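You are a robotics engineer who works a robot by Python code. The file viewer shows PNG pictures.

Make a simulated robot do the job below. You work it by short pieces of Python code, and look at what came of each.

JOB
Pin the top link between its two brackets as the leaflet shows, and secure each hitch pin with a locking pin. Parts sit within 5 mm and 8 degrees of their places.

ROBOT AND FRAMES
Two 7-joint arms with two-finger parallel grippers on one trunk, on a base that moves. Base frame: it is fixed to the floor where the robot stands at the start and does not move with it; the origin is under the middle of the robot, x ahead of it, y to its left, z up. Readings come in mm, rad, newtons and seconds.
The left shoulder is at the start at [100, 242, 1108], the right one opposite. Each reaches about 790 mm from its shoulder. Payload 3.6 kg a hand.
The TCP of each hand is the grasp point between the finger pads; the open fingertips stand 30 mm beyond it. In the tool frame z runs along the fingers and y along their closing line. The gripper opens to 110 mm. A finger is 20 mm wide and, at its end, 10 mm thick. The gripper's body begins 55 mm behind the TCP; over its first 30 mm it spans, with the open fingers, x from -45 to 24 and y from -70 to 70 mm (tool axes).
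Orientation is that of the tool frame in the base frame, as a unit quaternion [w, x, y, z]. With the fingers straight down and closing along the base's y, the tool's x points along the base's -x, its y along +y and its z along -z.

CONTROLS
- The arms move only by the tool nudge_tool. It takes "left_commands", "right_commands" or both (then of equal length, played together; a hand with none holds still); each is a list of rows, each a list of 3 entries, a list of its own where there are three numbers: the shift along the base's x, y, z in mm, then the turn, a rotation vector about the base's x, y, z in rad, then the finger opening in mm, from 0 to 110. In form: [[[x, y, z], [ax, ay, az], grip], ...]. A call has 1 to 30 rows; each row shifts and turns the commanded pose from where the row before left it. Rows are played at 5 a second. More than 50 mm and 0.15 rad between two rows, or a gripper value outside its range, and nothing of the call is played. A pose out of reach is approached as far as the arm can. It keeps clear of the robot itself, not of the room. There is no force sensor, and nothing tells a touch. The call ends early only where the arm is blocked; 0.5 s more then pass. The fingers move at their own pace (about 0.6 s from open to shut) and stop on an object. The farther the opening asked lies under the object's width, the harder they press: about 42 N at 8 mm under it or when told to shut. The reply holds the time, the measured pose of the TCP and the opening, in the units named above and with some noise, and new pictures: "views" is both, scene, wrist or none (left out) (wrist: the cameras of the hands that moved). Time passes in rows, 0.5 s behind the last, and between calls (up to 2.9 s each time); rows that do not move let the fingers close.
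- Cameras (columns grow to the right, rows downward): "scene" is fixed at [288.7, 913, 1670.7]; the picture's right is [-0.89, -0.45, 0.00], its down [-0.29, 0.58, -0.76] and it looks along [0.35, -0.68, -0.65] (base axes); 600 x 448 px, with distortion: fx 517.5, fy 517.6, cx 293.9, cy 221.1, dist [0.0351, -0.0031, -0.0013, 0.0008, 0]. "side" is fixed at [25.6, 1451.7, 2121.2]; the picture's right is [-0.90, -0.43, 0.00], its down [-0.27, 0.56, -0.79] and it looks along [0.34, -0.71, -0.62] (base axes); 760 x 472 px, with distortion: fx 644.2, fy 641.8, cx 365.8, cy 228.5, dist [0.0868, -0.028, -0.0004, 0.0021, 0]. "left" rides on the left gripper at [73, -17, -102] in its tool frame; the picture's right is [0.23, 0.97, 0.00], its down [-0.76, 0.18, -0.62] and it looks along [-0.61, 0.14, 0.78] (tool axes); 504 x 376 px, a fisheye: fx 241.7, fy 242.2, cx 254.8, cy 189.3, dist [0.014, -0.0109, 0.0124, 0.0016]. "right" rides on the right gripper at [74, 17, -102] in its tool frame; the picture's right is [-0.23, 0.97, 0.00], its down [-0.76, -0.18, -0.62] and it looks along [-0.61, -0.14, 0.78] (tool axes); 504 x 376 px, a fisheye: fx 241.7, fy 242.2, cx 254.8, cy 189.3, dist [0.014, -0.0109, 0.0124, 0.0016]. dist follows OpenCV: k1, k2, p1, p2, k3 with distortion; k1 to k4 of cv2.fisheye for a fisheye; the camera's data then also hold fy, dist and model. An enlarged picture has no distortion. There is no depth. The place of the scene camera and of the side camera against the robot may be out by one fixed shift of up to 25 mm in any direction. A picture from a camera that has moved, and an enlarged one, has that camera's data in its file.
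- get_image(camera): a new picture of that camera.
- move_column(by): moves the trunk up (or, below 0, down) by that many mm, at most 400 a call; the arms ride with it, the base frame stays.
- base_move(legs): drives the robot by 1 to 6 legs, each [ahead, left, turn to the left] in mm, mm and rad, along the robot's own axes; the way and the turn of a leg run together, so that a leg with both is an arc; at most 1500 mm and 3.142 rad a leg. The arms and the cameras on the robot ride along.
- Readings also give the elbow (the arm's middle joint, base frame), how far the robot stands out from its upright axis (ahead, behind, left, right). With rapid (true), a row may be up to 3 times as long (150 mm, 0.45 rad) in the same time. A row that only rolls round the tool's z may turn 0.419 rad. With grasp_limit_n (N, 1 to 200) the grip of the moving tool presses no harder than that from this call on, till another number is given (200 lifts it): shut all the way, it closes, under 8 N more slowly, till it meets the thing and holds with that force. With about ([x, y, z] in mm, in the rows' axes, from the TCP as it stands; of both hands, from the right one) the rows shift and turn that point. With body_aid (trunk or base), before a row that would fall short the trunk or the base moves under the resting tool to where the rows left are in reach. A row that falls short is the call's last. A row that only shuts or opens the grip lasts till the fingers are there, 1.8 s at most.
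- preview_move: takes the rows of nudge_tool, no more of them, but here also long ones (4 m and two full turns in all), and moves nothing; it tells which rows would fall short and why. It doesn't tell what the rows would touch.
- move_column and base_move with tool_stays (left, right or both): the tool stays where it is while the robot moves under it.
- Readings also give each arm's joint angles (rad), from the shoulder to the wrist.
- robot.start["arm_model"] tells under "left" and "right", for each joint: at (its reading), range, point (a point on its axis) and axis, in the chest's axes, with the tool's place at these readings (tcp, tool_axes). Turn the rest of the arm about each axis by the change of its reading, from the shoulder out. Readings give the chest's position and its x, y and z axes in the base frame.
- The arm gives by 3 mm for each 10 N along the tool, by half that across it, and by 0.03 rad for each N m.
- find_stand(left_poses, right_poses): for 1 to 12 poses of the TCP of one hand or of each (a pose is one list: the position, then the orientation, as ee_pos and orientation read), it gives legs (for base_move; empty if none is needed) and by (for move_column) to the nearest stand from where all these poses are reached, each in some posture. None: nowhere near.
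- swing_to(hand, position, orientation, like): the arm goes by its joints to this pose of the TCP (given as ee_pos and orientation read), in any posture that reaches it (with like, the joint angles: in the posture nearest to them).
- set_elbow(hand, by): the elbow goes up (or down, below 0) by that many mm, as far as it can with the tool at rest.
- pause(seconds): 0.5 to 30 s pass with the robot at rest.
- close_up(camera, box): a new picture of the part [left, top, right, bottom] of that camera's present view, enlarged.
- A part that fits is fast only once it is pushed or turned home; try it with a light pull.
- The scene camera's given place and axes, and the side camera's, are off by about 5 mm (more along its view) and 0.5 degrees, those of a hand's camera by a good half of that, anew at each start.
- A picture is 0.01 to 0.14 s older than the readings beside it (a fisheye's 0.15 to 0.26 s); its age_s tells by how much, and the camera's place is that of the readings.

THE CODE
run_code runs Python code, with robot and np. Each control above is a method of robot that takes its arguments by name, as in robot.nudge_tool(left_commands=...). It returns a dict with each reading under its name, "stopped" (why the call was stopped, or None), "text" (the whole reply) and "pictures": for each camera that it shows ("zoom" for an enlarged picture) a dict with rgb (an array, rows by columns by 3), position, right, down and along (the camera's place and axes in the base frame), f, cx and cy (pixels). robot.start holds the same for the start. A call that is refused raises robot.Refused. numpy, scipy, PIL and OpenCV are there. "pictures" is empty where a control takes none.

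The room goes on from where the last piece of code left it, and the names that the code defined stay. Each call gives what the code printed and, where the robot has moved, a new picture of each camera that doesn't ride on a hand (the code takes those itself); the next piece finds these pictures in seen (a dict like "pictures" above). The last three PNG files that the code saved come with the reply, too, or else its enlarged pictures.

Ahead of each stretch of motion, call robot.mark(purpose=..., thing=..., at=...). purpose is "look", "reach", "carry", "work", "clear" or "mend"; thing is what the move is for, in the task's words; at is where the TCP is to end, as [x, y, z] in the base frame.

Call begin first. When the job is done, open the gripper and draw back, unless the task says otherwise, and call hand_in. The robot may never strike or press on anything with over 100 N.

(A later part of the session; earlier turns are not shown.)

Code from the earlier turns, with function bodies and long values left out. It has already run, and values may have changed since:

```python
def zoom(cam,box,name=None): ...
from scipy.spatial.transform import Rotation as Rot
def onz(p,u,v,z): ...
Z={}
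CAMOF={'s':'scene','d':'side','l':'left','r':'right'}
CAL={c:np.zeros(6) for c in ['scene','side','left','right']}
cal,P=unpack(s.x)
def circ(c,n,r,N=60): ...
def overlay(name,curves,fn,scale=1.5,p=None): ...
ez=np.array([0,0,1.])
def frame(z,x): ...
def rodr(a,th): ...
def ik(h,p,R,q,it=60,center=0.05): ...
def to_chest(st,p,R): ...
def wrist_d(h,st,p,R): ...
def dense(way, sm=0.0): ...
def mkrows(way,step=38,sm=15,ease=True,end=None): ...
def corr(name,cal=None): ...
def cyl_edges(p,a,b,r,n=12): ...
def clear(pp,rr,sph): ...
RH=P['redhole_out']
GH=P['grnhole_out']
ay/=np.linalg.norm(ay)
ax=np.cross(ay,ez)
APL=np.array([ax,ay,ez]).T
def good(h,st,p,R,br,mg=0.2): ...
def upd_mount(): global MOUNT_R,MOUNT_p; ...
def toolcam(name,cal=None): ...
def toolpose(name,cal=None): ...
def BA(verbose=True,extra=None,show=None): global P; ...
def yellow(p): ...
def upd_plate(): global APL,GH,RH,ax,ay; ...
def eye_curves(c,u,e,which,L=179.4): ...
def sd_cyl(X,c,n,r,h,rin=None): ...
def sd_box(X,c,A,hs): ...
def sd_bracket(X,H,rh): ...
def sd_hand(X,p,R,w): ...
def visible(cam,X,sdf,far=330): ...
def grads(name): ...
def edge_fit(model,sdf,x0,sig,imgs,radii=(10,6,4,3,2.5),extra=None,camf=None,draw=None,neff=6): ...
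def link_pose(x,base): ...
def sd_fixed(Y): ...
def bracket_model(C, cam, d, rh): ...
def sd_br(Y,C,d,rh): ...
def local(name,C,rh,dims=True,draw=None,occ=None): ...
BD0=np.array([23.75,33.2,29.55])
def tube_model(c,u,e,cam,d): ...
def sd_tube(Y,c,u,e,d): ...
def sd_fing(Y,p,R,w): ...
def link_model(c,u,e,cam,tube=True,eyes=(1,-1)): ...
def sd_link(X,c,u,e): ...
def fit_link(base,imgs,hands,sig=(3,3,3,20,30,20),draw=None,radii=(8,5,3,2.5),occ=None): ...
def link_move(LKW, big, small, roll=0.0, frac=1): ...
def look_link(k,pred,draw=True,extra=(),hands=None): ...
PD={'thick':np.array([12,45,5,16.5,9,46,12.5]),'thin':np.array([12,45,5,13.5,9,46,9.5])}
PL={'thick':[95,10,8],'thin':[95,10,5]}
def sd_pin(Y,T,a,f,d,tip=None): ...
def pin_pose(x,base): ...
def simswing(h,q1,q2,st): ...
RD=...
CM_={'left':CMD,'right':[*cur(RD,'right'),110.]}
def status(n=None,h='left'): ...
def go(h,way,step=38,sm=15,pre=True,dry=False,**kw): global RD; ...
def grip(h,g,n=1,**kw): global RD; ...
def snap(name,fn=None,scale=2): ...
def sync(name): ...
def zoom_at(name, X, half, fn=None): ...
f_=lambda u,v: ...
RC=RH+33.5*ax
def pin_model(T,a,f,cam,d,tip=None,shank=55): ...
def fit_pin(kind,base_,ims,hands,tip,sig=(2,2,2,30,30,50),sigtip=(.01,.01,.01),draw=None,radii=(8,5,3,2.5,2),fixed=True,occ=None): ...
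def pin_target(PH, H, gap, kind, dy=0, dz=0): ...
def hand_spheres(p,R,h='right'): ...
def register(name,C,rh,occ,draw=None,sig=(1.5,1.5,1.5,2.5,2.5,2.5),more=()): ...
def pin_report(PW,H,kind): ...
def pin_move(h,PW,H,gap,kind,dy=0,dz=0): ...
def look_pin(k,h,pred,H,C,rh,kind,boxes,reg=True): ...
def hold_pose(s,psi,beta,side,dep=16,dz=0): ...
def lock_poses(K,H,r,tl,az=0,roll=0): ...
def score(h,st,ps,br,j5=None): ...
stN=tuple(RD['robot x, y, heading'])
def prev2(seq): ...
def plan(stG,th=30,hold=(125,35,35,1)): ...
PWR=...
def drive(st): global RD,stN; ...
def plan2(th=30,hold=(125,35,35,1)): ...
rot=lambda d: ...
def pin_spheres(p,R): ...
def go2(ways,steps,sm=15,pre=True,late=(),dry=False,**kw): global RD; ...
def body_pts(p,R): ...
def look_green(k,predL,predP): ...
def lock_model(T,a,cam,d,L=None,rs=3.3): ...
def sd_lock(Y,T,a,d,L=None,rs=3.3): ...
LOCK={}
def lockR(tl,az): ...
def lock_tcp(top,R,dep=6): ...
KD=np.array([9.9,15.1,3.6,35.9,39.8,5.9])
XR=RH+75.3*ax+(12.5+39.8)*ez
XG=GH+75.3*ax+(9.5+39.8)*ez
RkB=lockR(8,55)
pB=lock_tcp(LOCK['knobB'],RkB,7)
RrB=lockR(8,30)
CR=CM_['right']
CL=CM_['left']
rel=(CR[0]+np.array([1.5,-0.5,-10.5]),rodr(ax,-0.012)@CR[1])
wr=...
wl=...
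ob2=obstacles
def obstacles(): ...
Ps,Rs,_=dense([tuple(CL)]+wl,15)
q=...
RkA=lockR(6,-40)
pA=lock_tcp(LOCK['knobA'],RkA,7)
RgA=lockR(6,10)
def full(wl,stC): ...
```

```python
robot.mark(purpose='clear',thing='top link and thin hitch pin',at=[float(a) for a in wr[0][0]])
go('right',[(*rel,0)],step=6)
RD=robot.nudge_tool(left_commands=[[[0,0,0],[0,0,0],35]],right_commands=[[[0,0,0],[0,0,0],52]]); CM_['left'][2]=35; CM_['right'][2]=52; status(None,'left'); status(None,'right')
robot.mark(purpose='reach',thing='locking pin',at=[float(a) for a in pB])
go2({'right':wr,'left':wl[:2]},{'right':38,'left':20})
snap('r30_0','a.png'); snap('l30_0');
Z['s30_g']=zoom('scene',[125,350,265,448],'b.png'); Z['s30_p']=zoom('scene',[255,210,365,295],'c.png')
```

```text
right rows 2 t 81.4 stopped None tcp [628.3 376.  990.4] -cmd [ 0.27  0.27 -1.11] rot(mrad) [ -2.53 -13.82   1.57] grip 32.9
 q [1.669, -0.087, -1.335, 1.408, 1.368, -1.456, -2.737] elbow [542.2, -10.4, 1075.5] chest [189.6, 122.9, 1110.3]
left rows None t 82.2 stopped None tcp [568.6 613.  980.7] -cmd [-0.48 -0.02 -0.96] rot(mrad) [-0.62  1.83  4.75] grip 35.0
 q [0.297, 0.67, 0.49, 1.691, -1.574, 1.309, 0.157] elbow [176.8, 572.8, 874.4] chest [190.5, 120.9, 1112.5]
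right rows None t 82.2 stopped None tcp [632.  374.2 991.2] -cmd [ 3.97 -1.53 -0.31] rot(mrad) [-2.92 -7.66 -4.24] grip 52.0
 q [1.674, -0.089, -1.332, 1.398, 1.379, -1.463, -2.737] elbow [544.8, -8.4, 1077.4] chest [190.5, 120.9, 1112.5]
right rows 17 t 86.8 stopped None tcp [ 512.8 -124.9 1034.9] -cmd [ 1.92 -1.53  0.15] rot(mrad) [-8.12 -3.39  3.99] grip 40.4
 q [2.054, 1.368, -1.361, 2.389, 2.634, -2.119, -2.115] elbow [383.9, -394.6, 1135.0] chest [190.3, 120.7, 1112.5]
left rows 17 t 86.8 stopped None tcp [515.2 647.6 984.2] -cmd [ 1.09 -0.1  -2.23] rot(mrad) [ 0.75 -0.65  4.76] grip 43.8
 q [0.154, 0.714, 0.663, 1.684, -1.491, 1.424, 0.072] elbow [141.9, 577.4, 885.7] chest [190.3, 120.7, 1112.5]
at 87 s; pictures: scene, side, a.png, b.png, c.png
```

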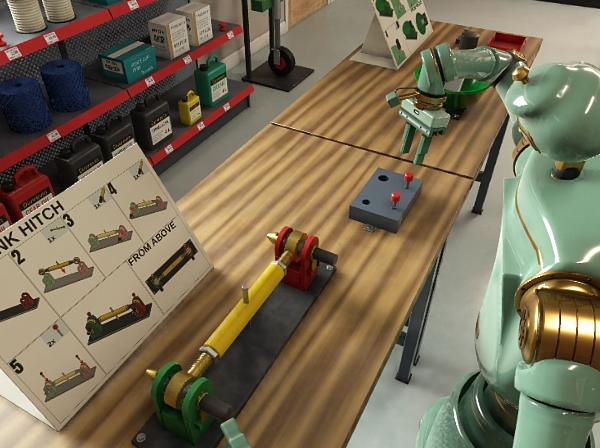

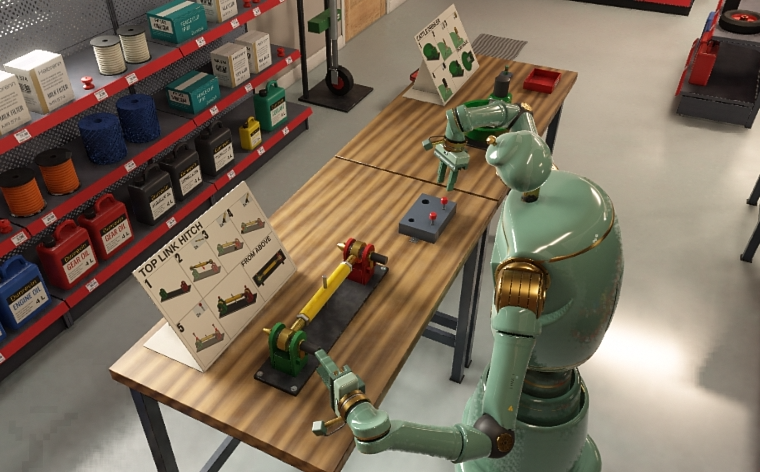

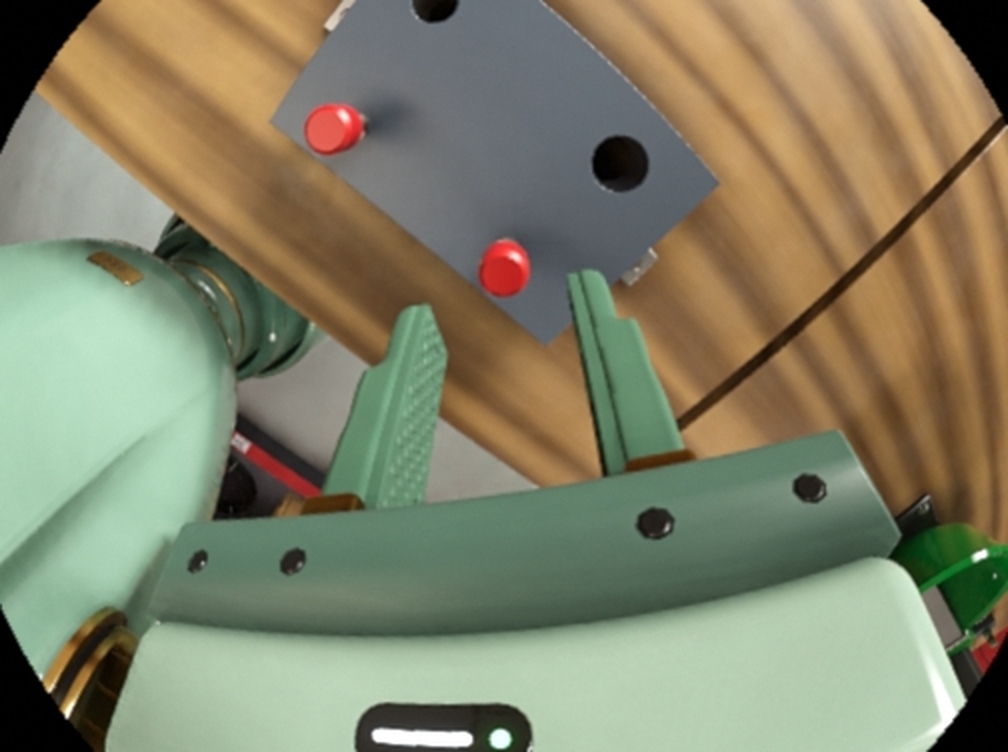

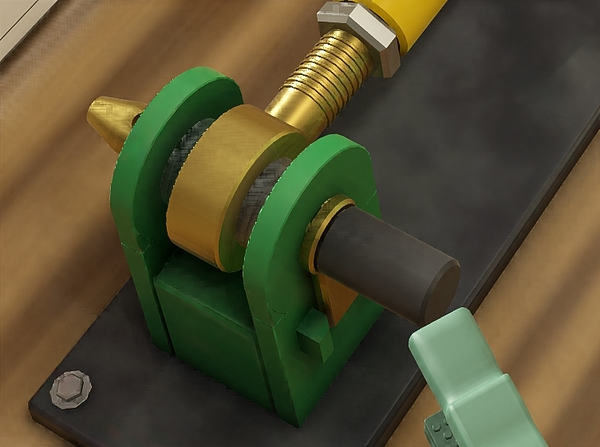

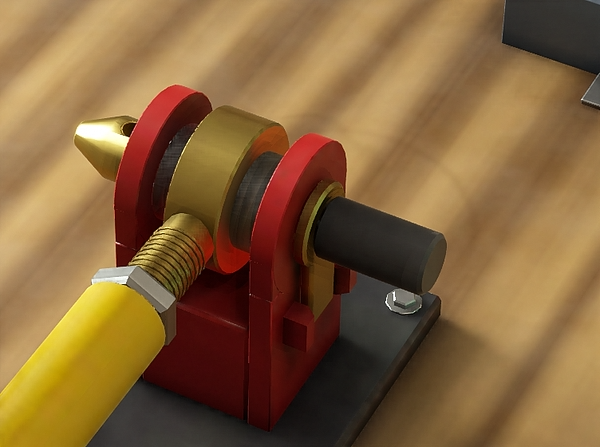

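```python
upd_mount()
def fit_lock(T0,a0,ims,hands,L=None,sig=(1.5,1.5,1.5,20,20),draw=None,radii=(8,5,3,2.5),occ=None,rs=3.5):
    def ps(x):
        a=Rot.from_rotvec([x[3]*1e-3,x[4]*1e-3,0]).as_matrix()@a0; return T0+8*a0+x[:3]-8*a,a
    def sdf(Y,x,n):
        d=np.minimum(sd_lock(Y,*ps(x),KD,L,rs),sd_fixed(Y))
        for h,T in hands.items(): d=np.minimum(d,sd_fing(Y,*T) if CAMOF[n[0]]==h else sd_hand(Y,*T))
        return d if occ is None else np.minimum(d,occ(Y))
    x,sd=edge_fit(lambda x,cam,n:lock_model(*ps(x),cam,KD,L,rs),sdf,np.zeros(5),sig,ims,draw=draw,radii=radii); print('x',x,'sd',sd); return ps(x)
zoom_at('r30_k',[LOCK['knobB'],LOCK['knobB']-40*ez],28)
TR=(*toolpose('r30_0'),40.4)
Tk,_=fit_lock(LOCK['knobB'],-ez,['r30_k'],{'right':TR},sig=(1.5,1.5,.5,2,2),draw={'r30_k':'a.png'},radii=(14,8,4,2.5))
sync('r30_0'); Tk=(Tk+LOCK['knobB'])/2; pB=lock_tcp(Tk,RkB,7)
go('right',[(pB,RkB,36)],step=20)
grip('right',0)
snap('r31_0'); Z['r31_k']=zoom('right',[195,100,315,220],'b.png'); zoom_at('s31_k',[Tk+40*ez,Tk-45*ez],25,'c.png')
```

```text
{'r30_k': (146, 0.58)}
x [-1.41 -1.09 -0.22  0.08 -0.06] sd [0.11 0.08 0.38 1.84 1.79]
sync right [ 2.31 -1.28 -0.04] [-4.35 -1.9   3.41]
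right rows 5 t 88.4 stopped None tcp [ 510.9 -123.   974.6] -cmd [ 0.73  0.91 -0.04] rot(mrad) [-6.08 -2.05 -3.02] grip 36.5
 q [1.866, 1.417, -1.401, 2.47, 2.342, -1.925, -2.22] elbow [369.9, -402.7, 1116.4] chest [190.2, 120.7, 1112.5]
right rows None t 89.0 stopped None tcp [ 511.2 -122.9  974.5] -cmd [ 1.03  1.01 -0.14] rot(mrad) [-5.19  0.62 -2.83] grip 18.2
 q [1.864, 1.415, -1.401, 2.468, 2.342, -1.925, -2.22] elbow [369.9, -402.7, 1116.4] chest [190.1, 120.7, 1112.5]
at 89 s; pictures: scene, side, a.png, b.png, c.png
```

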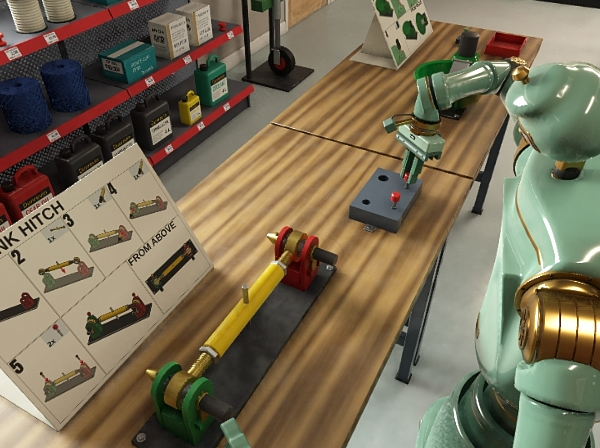

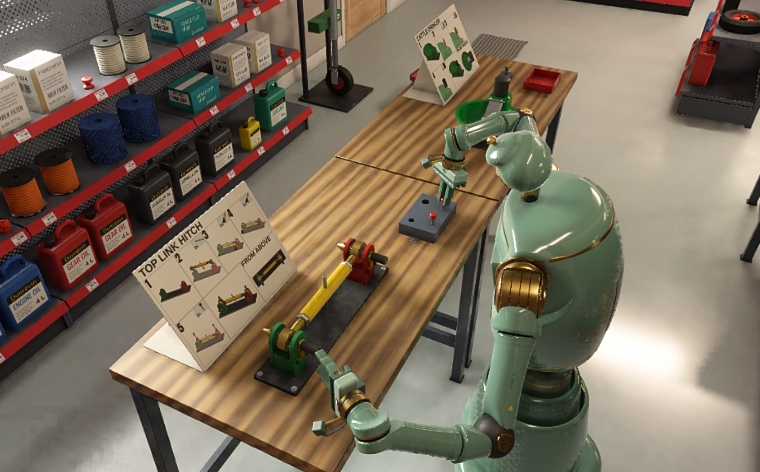

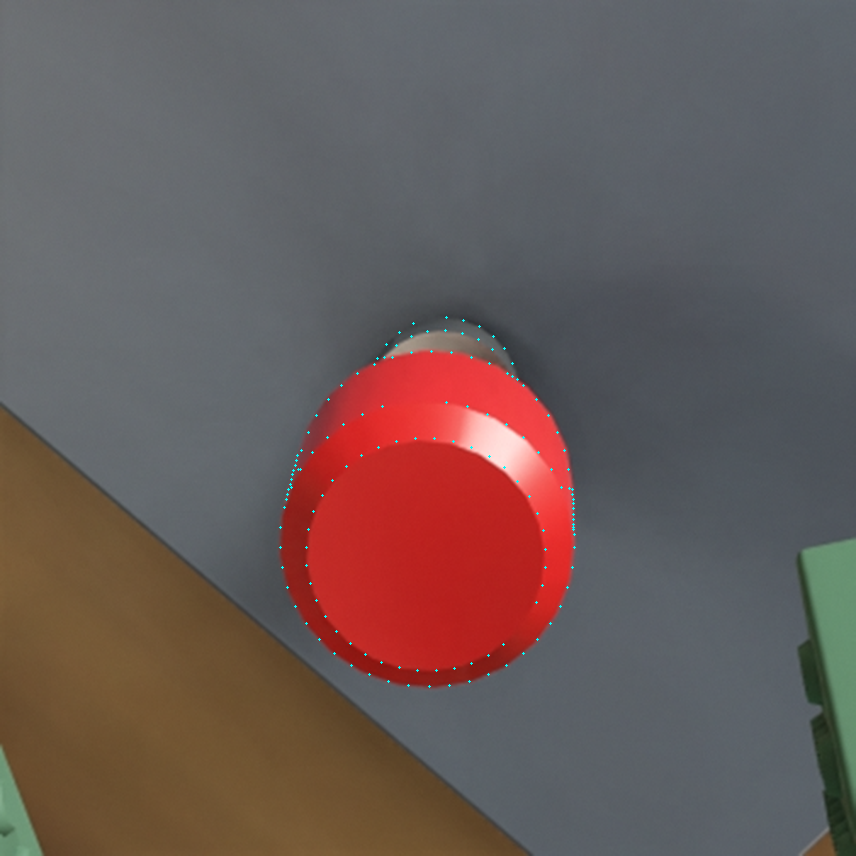

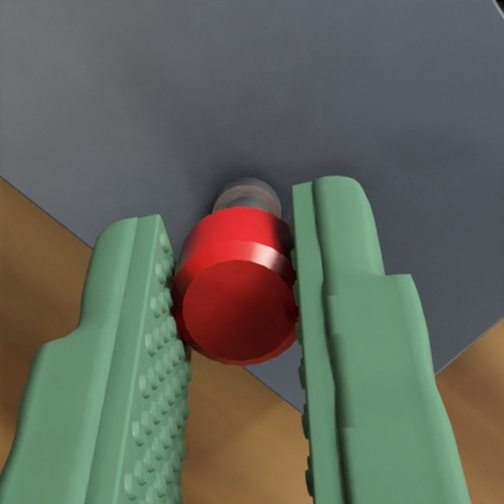

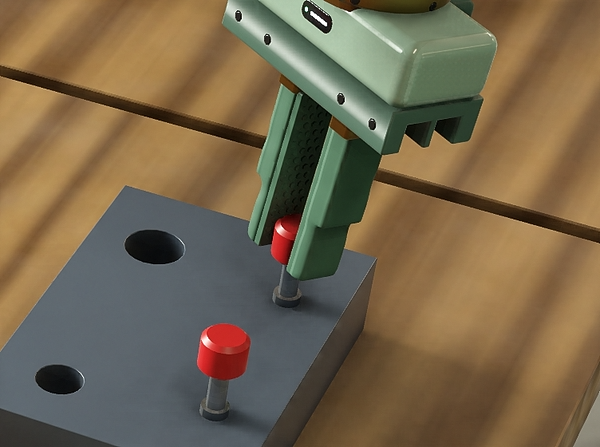

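```python
robot.mark(purpose='carry',thing='locking pin',at=[float(a) for a in lock_tcp(XR,RrB,7)])
C=CM_['right']; go('right',[(C[0]+[0,0,55],C[1],0)],step=18)
snap('r32_0'); T=Tk+55*ez; Z['r32_k']=zoom('right',[205,100,305,200],'a.png'); zoom_at('s32_k',[T+5*ez,T-90*ez],22,'b.png'); zoom_at('d32_k',[T+5*ez,T-90*ez],16,'c.png')
```

```text
right rows 5 t 90.3 stopped None tcp [ 511.1 -122.7 1028.6] -cmd [ 0.93  1.21 -1.04] rot(mrad) [-7.04 -0.46 -0.28] grip 18.2
 q [2.072, 1.372, -1.4, 2.403, 2.606, -2.089, -2.121] elbow [379.9, -395.3, 1136.6] chest [190.3, 120.7, 1112.5]
at 90 s; pictures: scene, side, a.png, b.png, c.png
```

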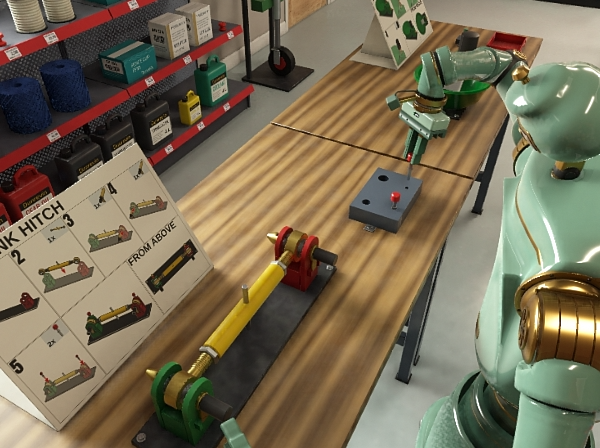

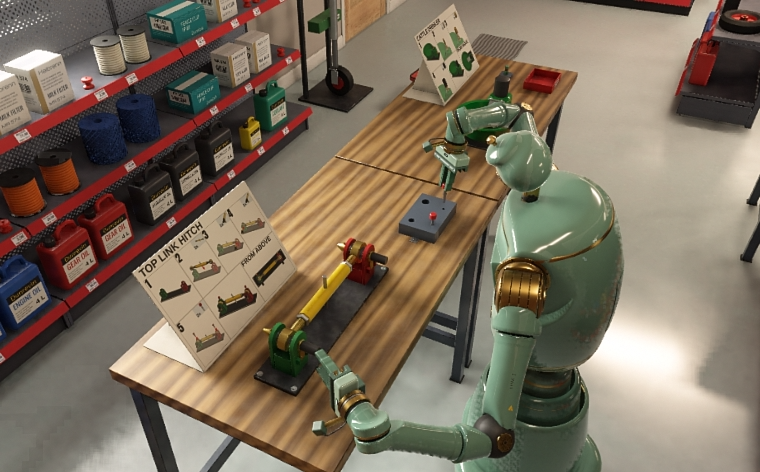

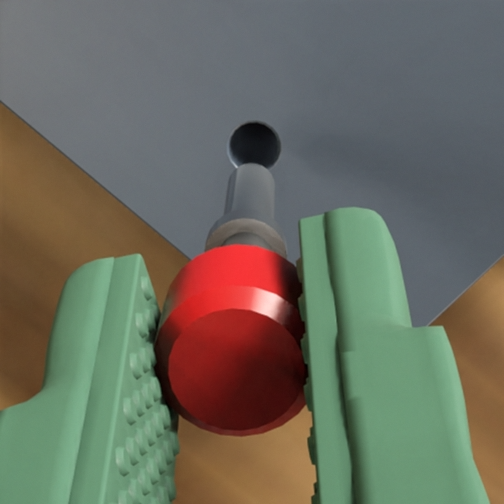

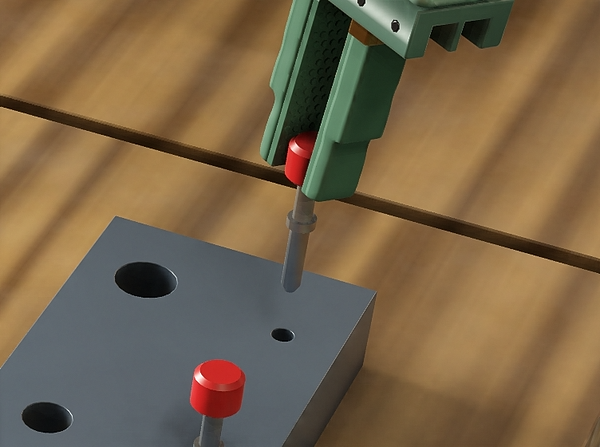

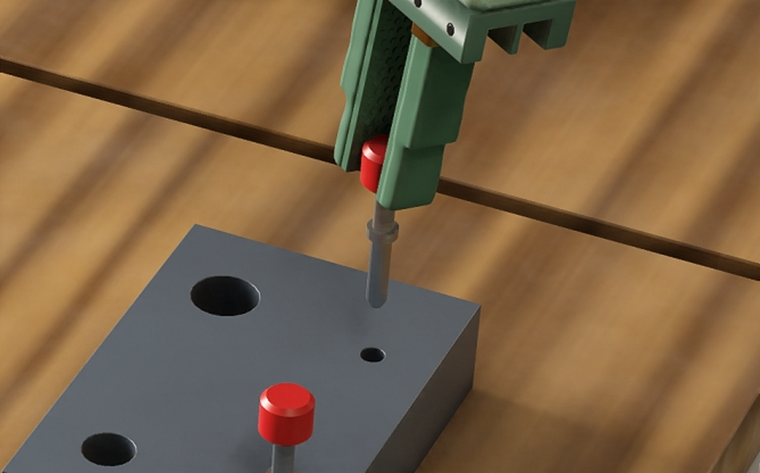

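```python
LS=np.array([33,3.75,4,2.0])  # shank length, radius, taper length, tip radius
def lock_model2(T,a,cam,ls):
    L,rs,tl,rt=ls; cs=lock_model(T,a,cam,KD); c1=KD[4]; E=T+(c1+L)*a
    cs+=cyl_edges(cam,T+(c1+1)*a,E-(tl+.5)*a,rs,30)+[circ(E,a,rt,20),circ(E-tl*a,a,rs,24)]
    return cs
def sd_lock2(Y,T,a,ls):
    L,rs,tl,rt=ls; z=(Y-T)@a; rad=np.linalg.norm(Y-T-z[...,None]*a,axis=-1); c1=KD[4]
    s=np.maximum(np.maximum(rad-rs+.2,np.abs(z-c1-L/2)-L/2+.1),rad+.2-(rt+(rs-rt)*(c1+L-z)/tl))
    return np.minimum(sd_lock(Y,T,a,KD),s)
def fit_lock2(T0,a0,ims,hands,sig=(1.5,1.5,1.5,20,20),sls=(.01,.01,.01,.01),draw=None,radii=(8,5,3,2.5),occ=None):
    def ps(x):
        a=Rot.from_rotvec([x[3]*1e-3,x[4]*1e-3,0]).as_matrix()@a0; return T0+8*a0+x[:3]-8*a,a
    def sdf(Y,x,n):
        d=np.minimum(sd_lock2(Y,*ps(x),LS+x[5:]),sd_fixed(Y))
        for h,T in hands.items(): d=np.minimum(d,sd_fing(Y,*T) if CAMOF[n[0]]==h else sd_hand(Y,*T))
        return d if occ is None else np.minimum(d,occ(Y))
    x,sd=edge_fit(lambda x,cam,n:lock_model2(*ps(x),cam,LS+x[5:]),sdf,np.zeros(9),list(sig)+list(sls),ims,draw=draw,radii=radii); print('x',x,'sd',sd); return (*ps(x),LS+x[5:])
TR=(*toolpose('r32_0'),18.2); T=LOCK['knobB']+54*ez
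# first tie this hand picture to the empty socket and the knob, which the fixed cameras also see
sock=LOCK['knobB']-KD[4]*ez; c_=corr('r32_k'); X=onz(c_,255,146,sock[2]); print('socket seen at',X-sock); CAL['r32']=np.r_[sock-X,0,0,0]
TR=(*toolpose('r32_0'),18.2)
T,a,ls=fit_lock2(T,-ez,['r32_k','s32_k','d32_k'],{'right':TR},sls=(3,.5,1.5,.7),draw={'r32_k':'a.png','s32_k':'b.png'}); print(T,a*1000,ls)
```

```text
socket seen at [-1.41 -1.26  0.  ]
{'r32_k': (134, 0.7), 's32_k': (189, 0.46), 'd32_k': (177, 0.35)}
x [ 0.4   0.63  1.03  2.74  6.87 -0.62 -0.22 -1.91 -0.29] sd [0.07 0.08 0.15 2.52 2.08 0.61 0.09 0.68 0.52]
[ 513.25 -120.2  1014.5 ] [  -6.87    2.74 -999.97] [32.38  3.53  2.09  1.71]
at 90 s; pictures: a.png, b.png
```

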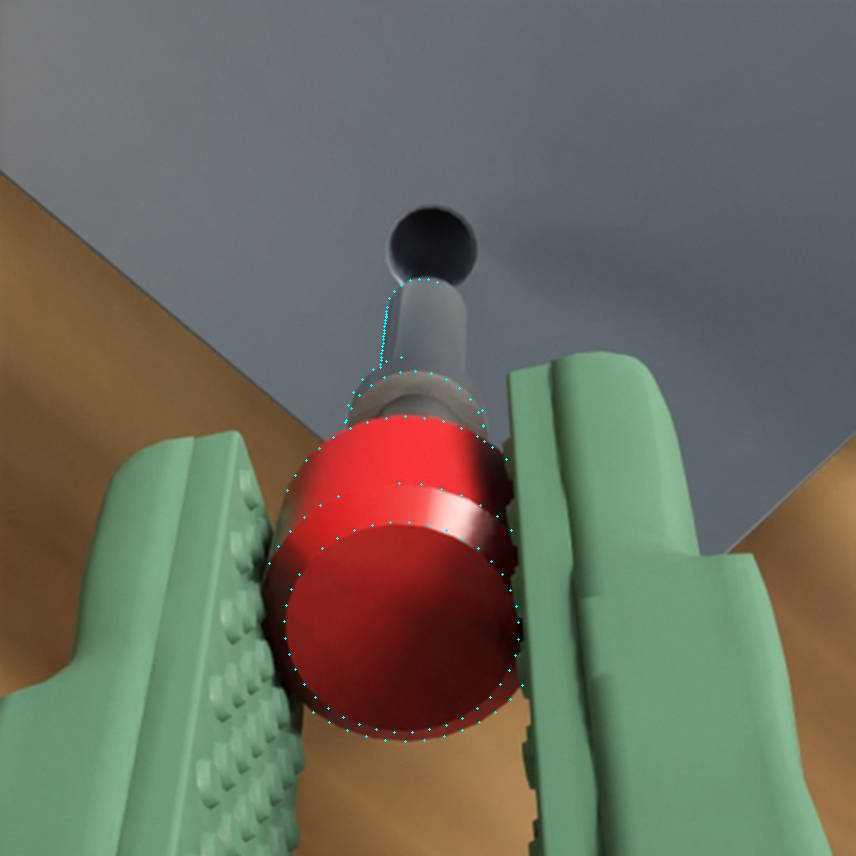

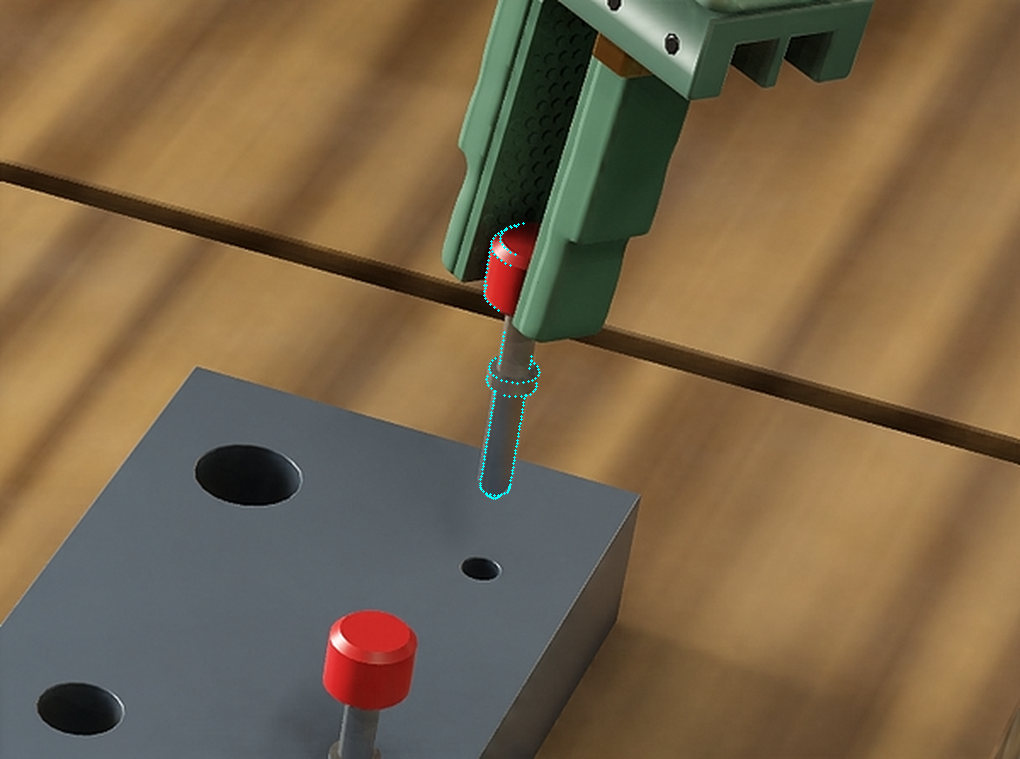

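```python
import inspect
LS=np.array([32.5,3.6,2.5,1.8])
IHB=(TR[1].T@(T-TR[0]),TR[1].T@a); print(IHB)
def tcp_for(top,R,IH): return top-R@IH[0]
pH=tcp_for(XR+43*ez,RrB,IHB); print(pH,lock_tcp(XR+43*ez,RrB,7),RrB@IHB[1])
way=[((600,60,1125),lockR(8,42),0),(pH+np.array([0,-12,32]),RrB,0),(pH,RrB,0)]
rows,pp,rr=go('right',way,step=35,sm=15,dry=True)
for p,R in zip(pp,rr): print(p,'tip',p+R@(IHB[0]+72.3*IHB[1]))
print(clear(pp,rr,lambda p,R:hand_spheres(p,R,'right')))
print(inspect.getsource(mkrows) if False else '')
```

```text
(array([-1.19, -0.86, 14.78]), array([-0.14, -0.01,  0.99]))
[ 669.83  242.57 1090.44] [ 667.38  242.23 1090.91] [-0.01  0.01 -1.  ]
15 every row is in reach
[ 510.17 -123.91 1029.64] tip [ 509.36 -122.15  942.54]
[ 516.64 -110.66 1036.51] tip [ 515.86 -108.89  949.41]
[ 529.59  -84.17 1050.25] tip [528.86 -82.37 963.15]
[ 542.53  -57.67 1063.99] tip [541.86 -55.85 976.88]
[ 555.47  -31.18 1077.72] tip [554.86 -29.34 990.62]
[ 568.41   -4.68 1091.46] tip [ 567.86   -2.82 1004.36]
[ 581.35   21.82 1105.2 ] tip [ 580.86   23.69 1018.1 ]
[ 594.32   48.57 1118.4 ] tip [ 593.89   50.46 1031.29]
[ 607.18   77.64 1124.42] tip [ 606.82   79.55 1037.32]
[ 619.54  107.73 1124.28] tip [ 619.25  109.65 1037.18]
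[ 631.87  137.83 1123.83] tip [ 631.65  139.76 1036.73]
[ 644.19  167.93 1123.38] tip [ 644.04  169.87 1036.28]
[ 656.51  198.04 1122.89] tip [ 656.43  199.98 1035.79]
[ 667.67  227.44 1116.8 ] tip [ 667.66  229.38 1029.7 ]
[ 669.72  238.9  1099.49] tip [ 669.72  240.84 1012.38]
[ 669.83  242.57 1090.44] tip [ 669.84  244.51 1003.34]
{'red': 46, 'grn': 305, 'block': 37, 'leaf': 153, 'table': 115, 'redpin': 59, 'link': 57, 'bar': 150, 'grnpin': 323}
at 90 s; pictures: scene, side
```

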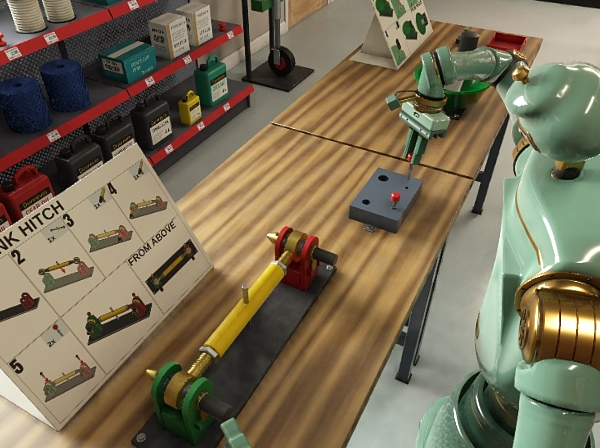

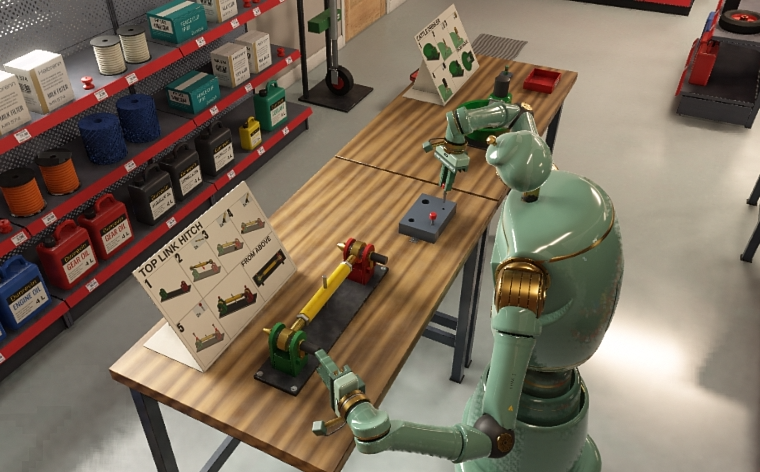

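```python
robot.mark(purpose='carry',thing='locking pin',at=[float(v) for v in tcp_for(XR,RrB,IHB)])
go('right',way,step=35,sm=15)
snap('r33_0','r33_0.png')
Xs=np.array([XR+45*ez,XR-60*ez,RH+100*ax,RH+40*ax])
print(zoom_at('r33_1',np.array([XR+30*ez,XR-55*ez,RH+100*ax,RH+55*ax]),22,'r33_1.png'))
print(zoom_at('s33_1',Xs,18,'s33_1.png'))
print(zoom_at('d33_1',Xs,15))
```

```text
right rows 15 t 93.9 stopped None tcp [ 670.8  243.3 1089.8] -cmd [ 0.97  0.73 -0.64] rot(mrad) [-9.37 -3.   -3.44] grip 18.2
 q [2.15, -0.042, -1.564, 1.007, 2.456, -2.03, -1.73] elbow [527.4, -23.7, 1216.4] chest [189.4, 121.2, 1112.0]
[226, 79, 284, 186]
[249, 181, 311, 262]
[322, 204, 371, 265]
at 94 s; pictures: scene, side, r33_0.png, r33_1.png, s33_1.png
```

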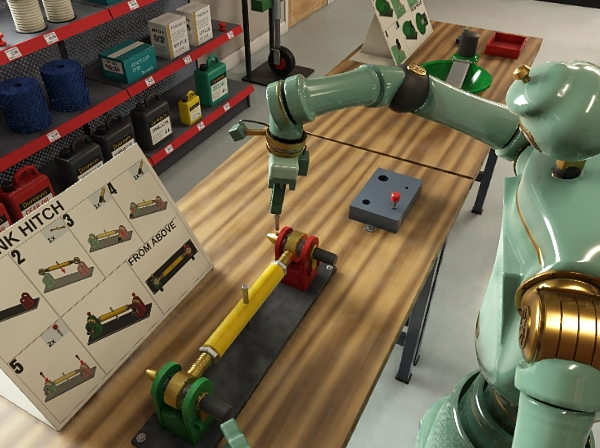

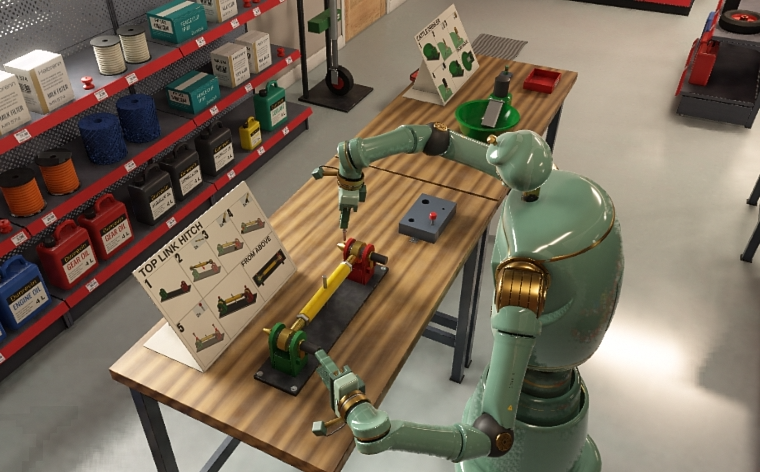

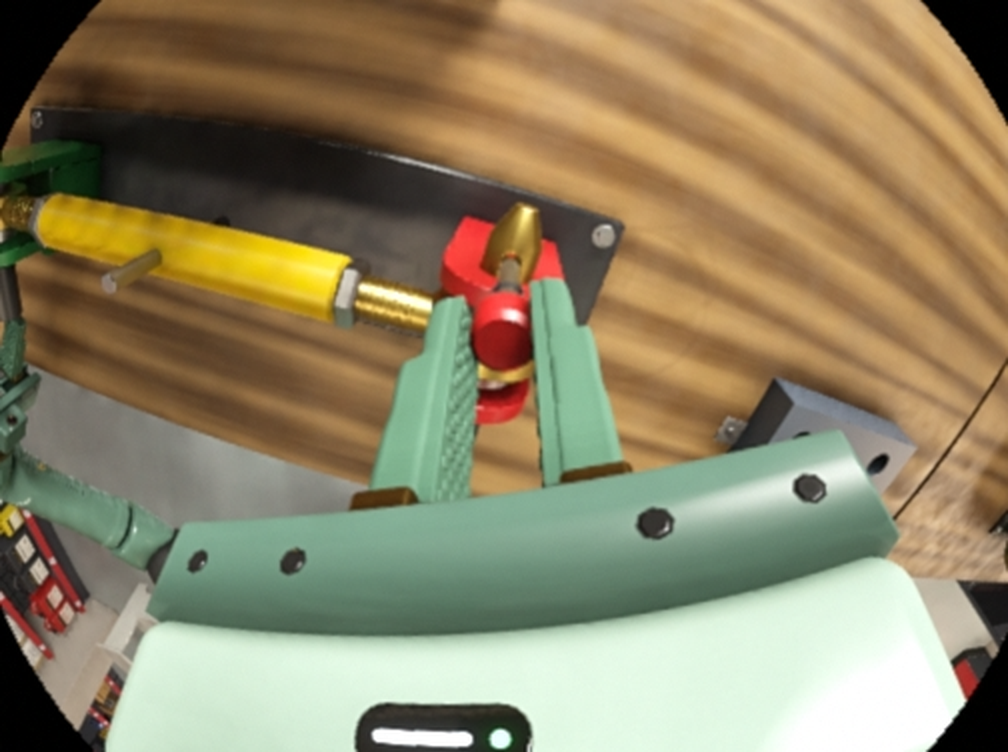

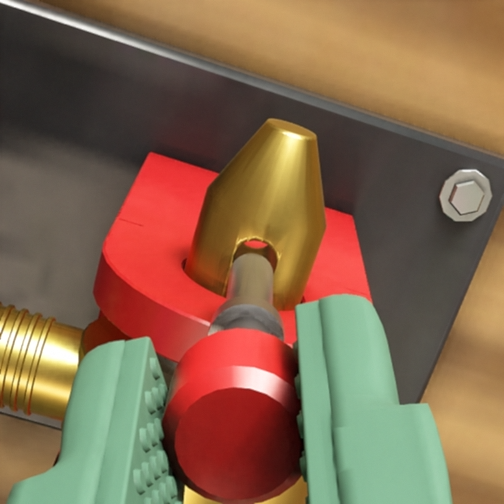

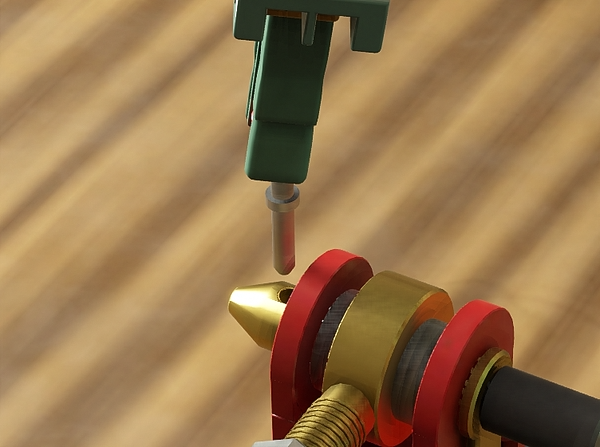

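```python
print(PWR,PD,PL['red'] if 'red' in PL else PL)
Hc=RH+75.3*ax+12*ez
print(zoom_at('r33_2',np.array([Hc,Hc+25*ez]),14))
print(zoom_at('s33_2',np.array([Hc,Hc+40*ez]),11))
print(zoom_at('d33_2',np.array([Hc,Hc+40*ez]),11))
for n in ['r33_2','s33_2','d33_2']: print(Z[n]['rgb'].shape,Z[n]['f'])
```

```text
(array([545.19, 247.72, 979.82]), array([ 1.  , -0.02,  0.01]), array([ 0.01, -0.  , -1.  ])) {'thick': array([11.85, 44.35,  4.58, 17.07, 10.41, 46.15, 12.44]), 'thin': array([11.89, 44.34,  4.66, 13.93, 10.29, 46.26,  9.46])} {'thick': array([98.3, 17. ,  4.8]), 'thin': array([98.5, 17. ,  4.6])}
[239, 116, 268, 153]
[266, 207, 289, 245]
[334, 221, 356, 254]
(504, 504, 3) 1880.2
(447, 600, 3) 6087.0
(473, 760, 3) 9193.1
at 94 s; pictures: 399_zoom.png, 400_zoom.png, 401_zoom.png
```

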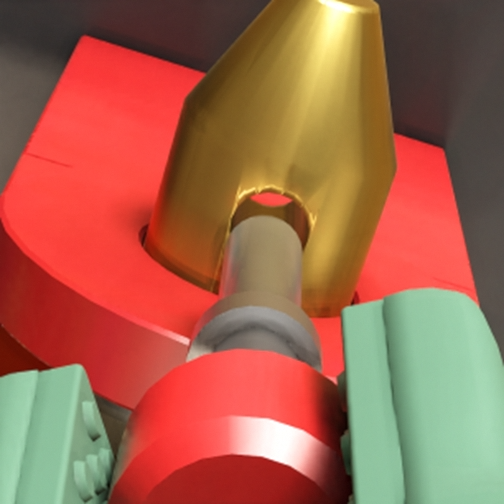

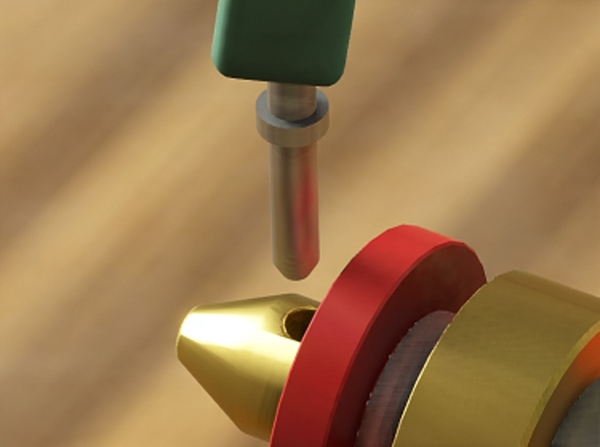

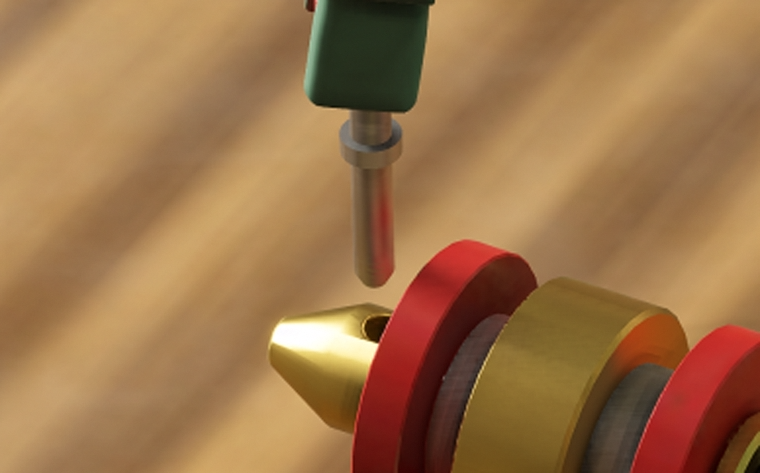

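```python
def hole_rim(Hax,r,rh,n=40,roll=0.):
    th=np.linspace(0,2*np.pi,n); u=rh*np.cos(th); v=rh*np.sin(th); up=rodr(ax,roll)@ez; sd_=rodr(ax,roll)@ay
    return Hax+u[:,None]*ax+v[:,None]*sd_+np.sqrt(r*r-v*v)[:,None]*up
tp=toolpose('r33_0'); print(tp[0])
T0=tp[0]+tp[1]@IHB[0]; a0=tp[1]@IHB[1]
occ=lambda Y:np.minimum(np.minimum(sd_fing(Y,tp[0],tp[1],18.2),sd_lock2(Y,T0,a0,LS)),sd_pin(Y,*PWR,PD['thick'],PL['thick']))
register('r33_1',RC,13.4,occ,draw='a.png')
tp=toolpose('r33_0'); TR=(tp[0],tp[1],18.2); T0=tp[0]+tp[1]@IHB[0]; a0=tp[1]@IHB[1]; print(T0,a0)
T,a,ls=fit_lock2(T0,a0,['r33_1','s33_1','s33_2','d33_2'],{'right':TR},sls=(1,.2,1,.5),draw={'s33_2':'b.png','r33_1':'c.png'})
print(T,a,ls,'tip',APL.T@(T+a*(39.8+ls[0])-RH))
```

```text
[ 670.58  242.27 1089.87]
{'r33_1': (65, 0.62)}
nuisance r33 [ 0.6   1.17 -1.03  1.14  0.21 -0.61] [0.6  0.52 0.81 2.04 2.25 2.43]
[ 671.56  244.66 1074.02] [-0.  0. -1.]
{'r33_1': (149, 0.71), 's33_1': (105, 0.27), 's33_2': (102, 0.29), 'd33_2': (106, 0.98)}
x [ 0.35 -0.05  0.88 -7.44 -2.16 -0.24  0.18 -0.2   0.16] sd [0.07 0.07 0.12 1.75 1.82 0.36 0.04 0.41 0.27]
[ 671.9   244.66 1074.91] [ 0. -0. -1.] [32.26  3.78  2.3   1.96] tip [76.98  0.68 22.52]
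at 94 s; pictures: a.png, c.png, b.png
```

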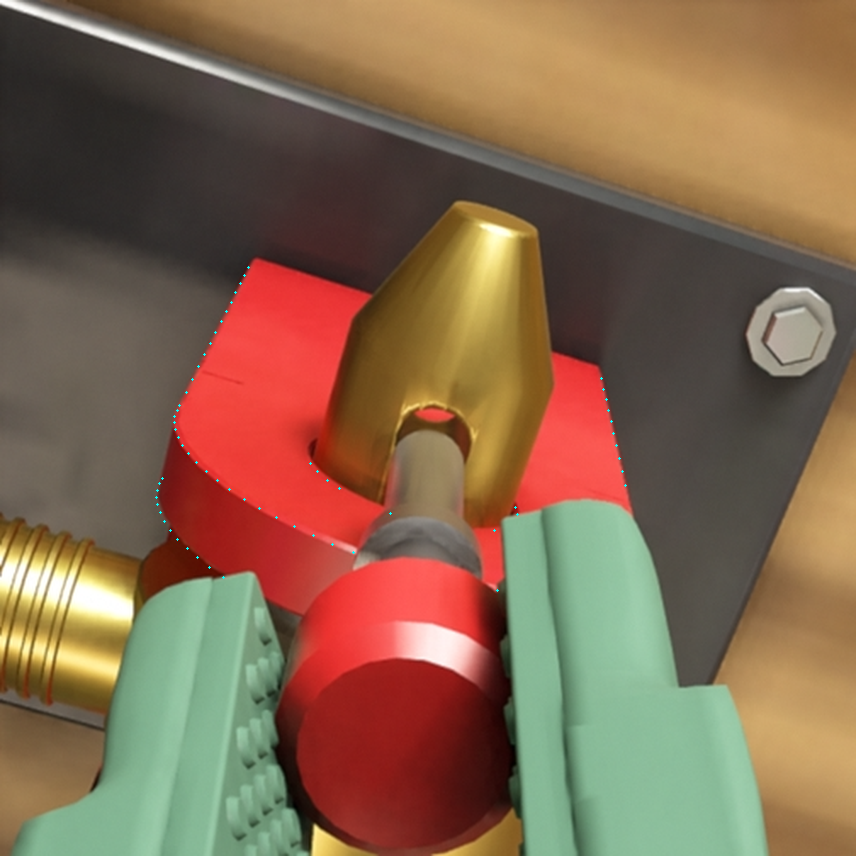

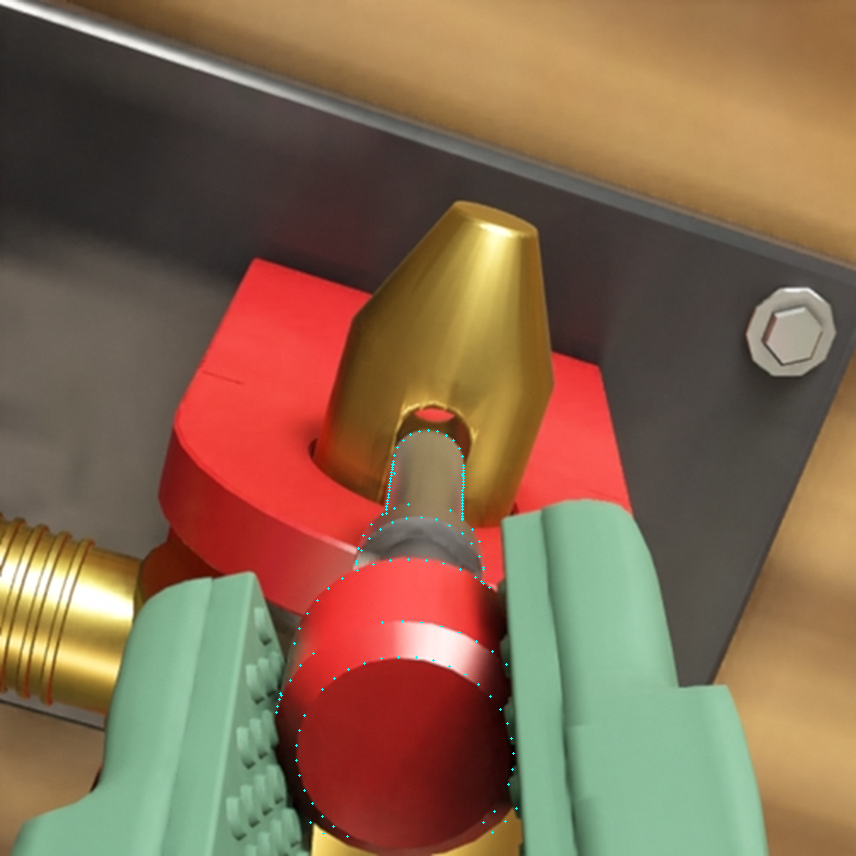

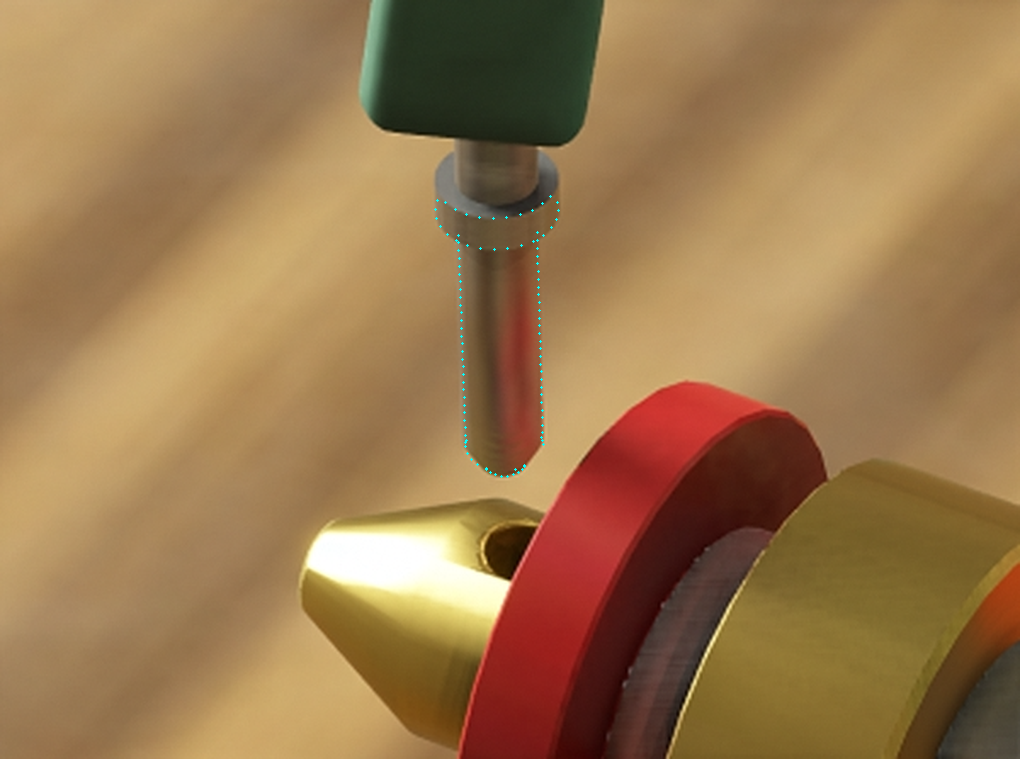

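```python
LS=np.array([32.3,3.75,2.5,1.9])
def fit_hole(H,r,ims,occ,x0=(75.3,0,-0.5,4.4),sig=(1.5,1.5,.5,.4),draw=None,radii=(8,5,3,2.5)):
    mod=lambda x,cam,n:[hole_rim(H+x[0]*ax+x[1]*ay+x[2]*ez,r,x[3],80)]
    x,sd=edge_fit(mod,lambda Y,x,n:occ(Y),np.array(x0,float),sig,ims,draw=draw,radii=radii); print('hole',x,sd); return x
occ=lambda Y:np.minimum(np.minimum(sd_fing(Y,*TR),sd_lock2(Y,T,a,LS+np.array([.3,.4,0,.4]))),sd_br(Y,RC,BD0,13.4))
xh=fit_hole(RH,12.44,['r33_2','s33_2'],occ,draw={'r33_2':'a.png','s33_2':'b.png'})
for n,f in (('r33_2','c.png'),):
    overlay(n,[hole_rim(RH+xh[0]*ax+xh[1]*ay+xh[2]*ez,12.44,xh[3]),np.array([T+a*72,T+a*82])],f,1.7)
```

```text
{'r33_2': (52, 0.56), 's33_2': (43, 0.85)}
hole [75.38 -0.19 -1.22  4.29] [0.1  0.06 0.13 0.06]
at 94 s; pictures: a.png, b.png, c.png
```

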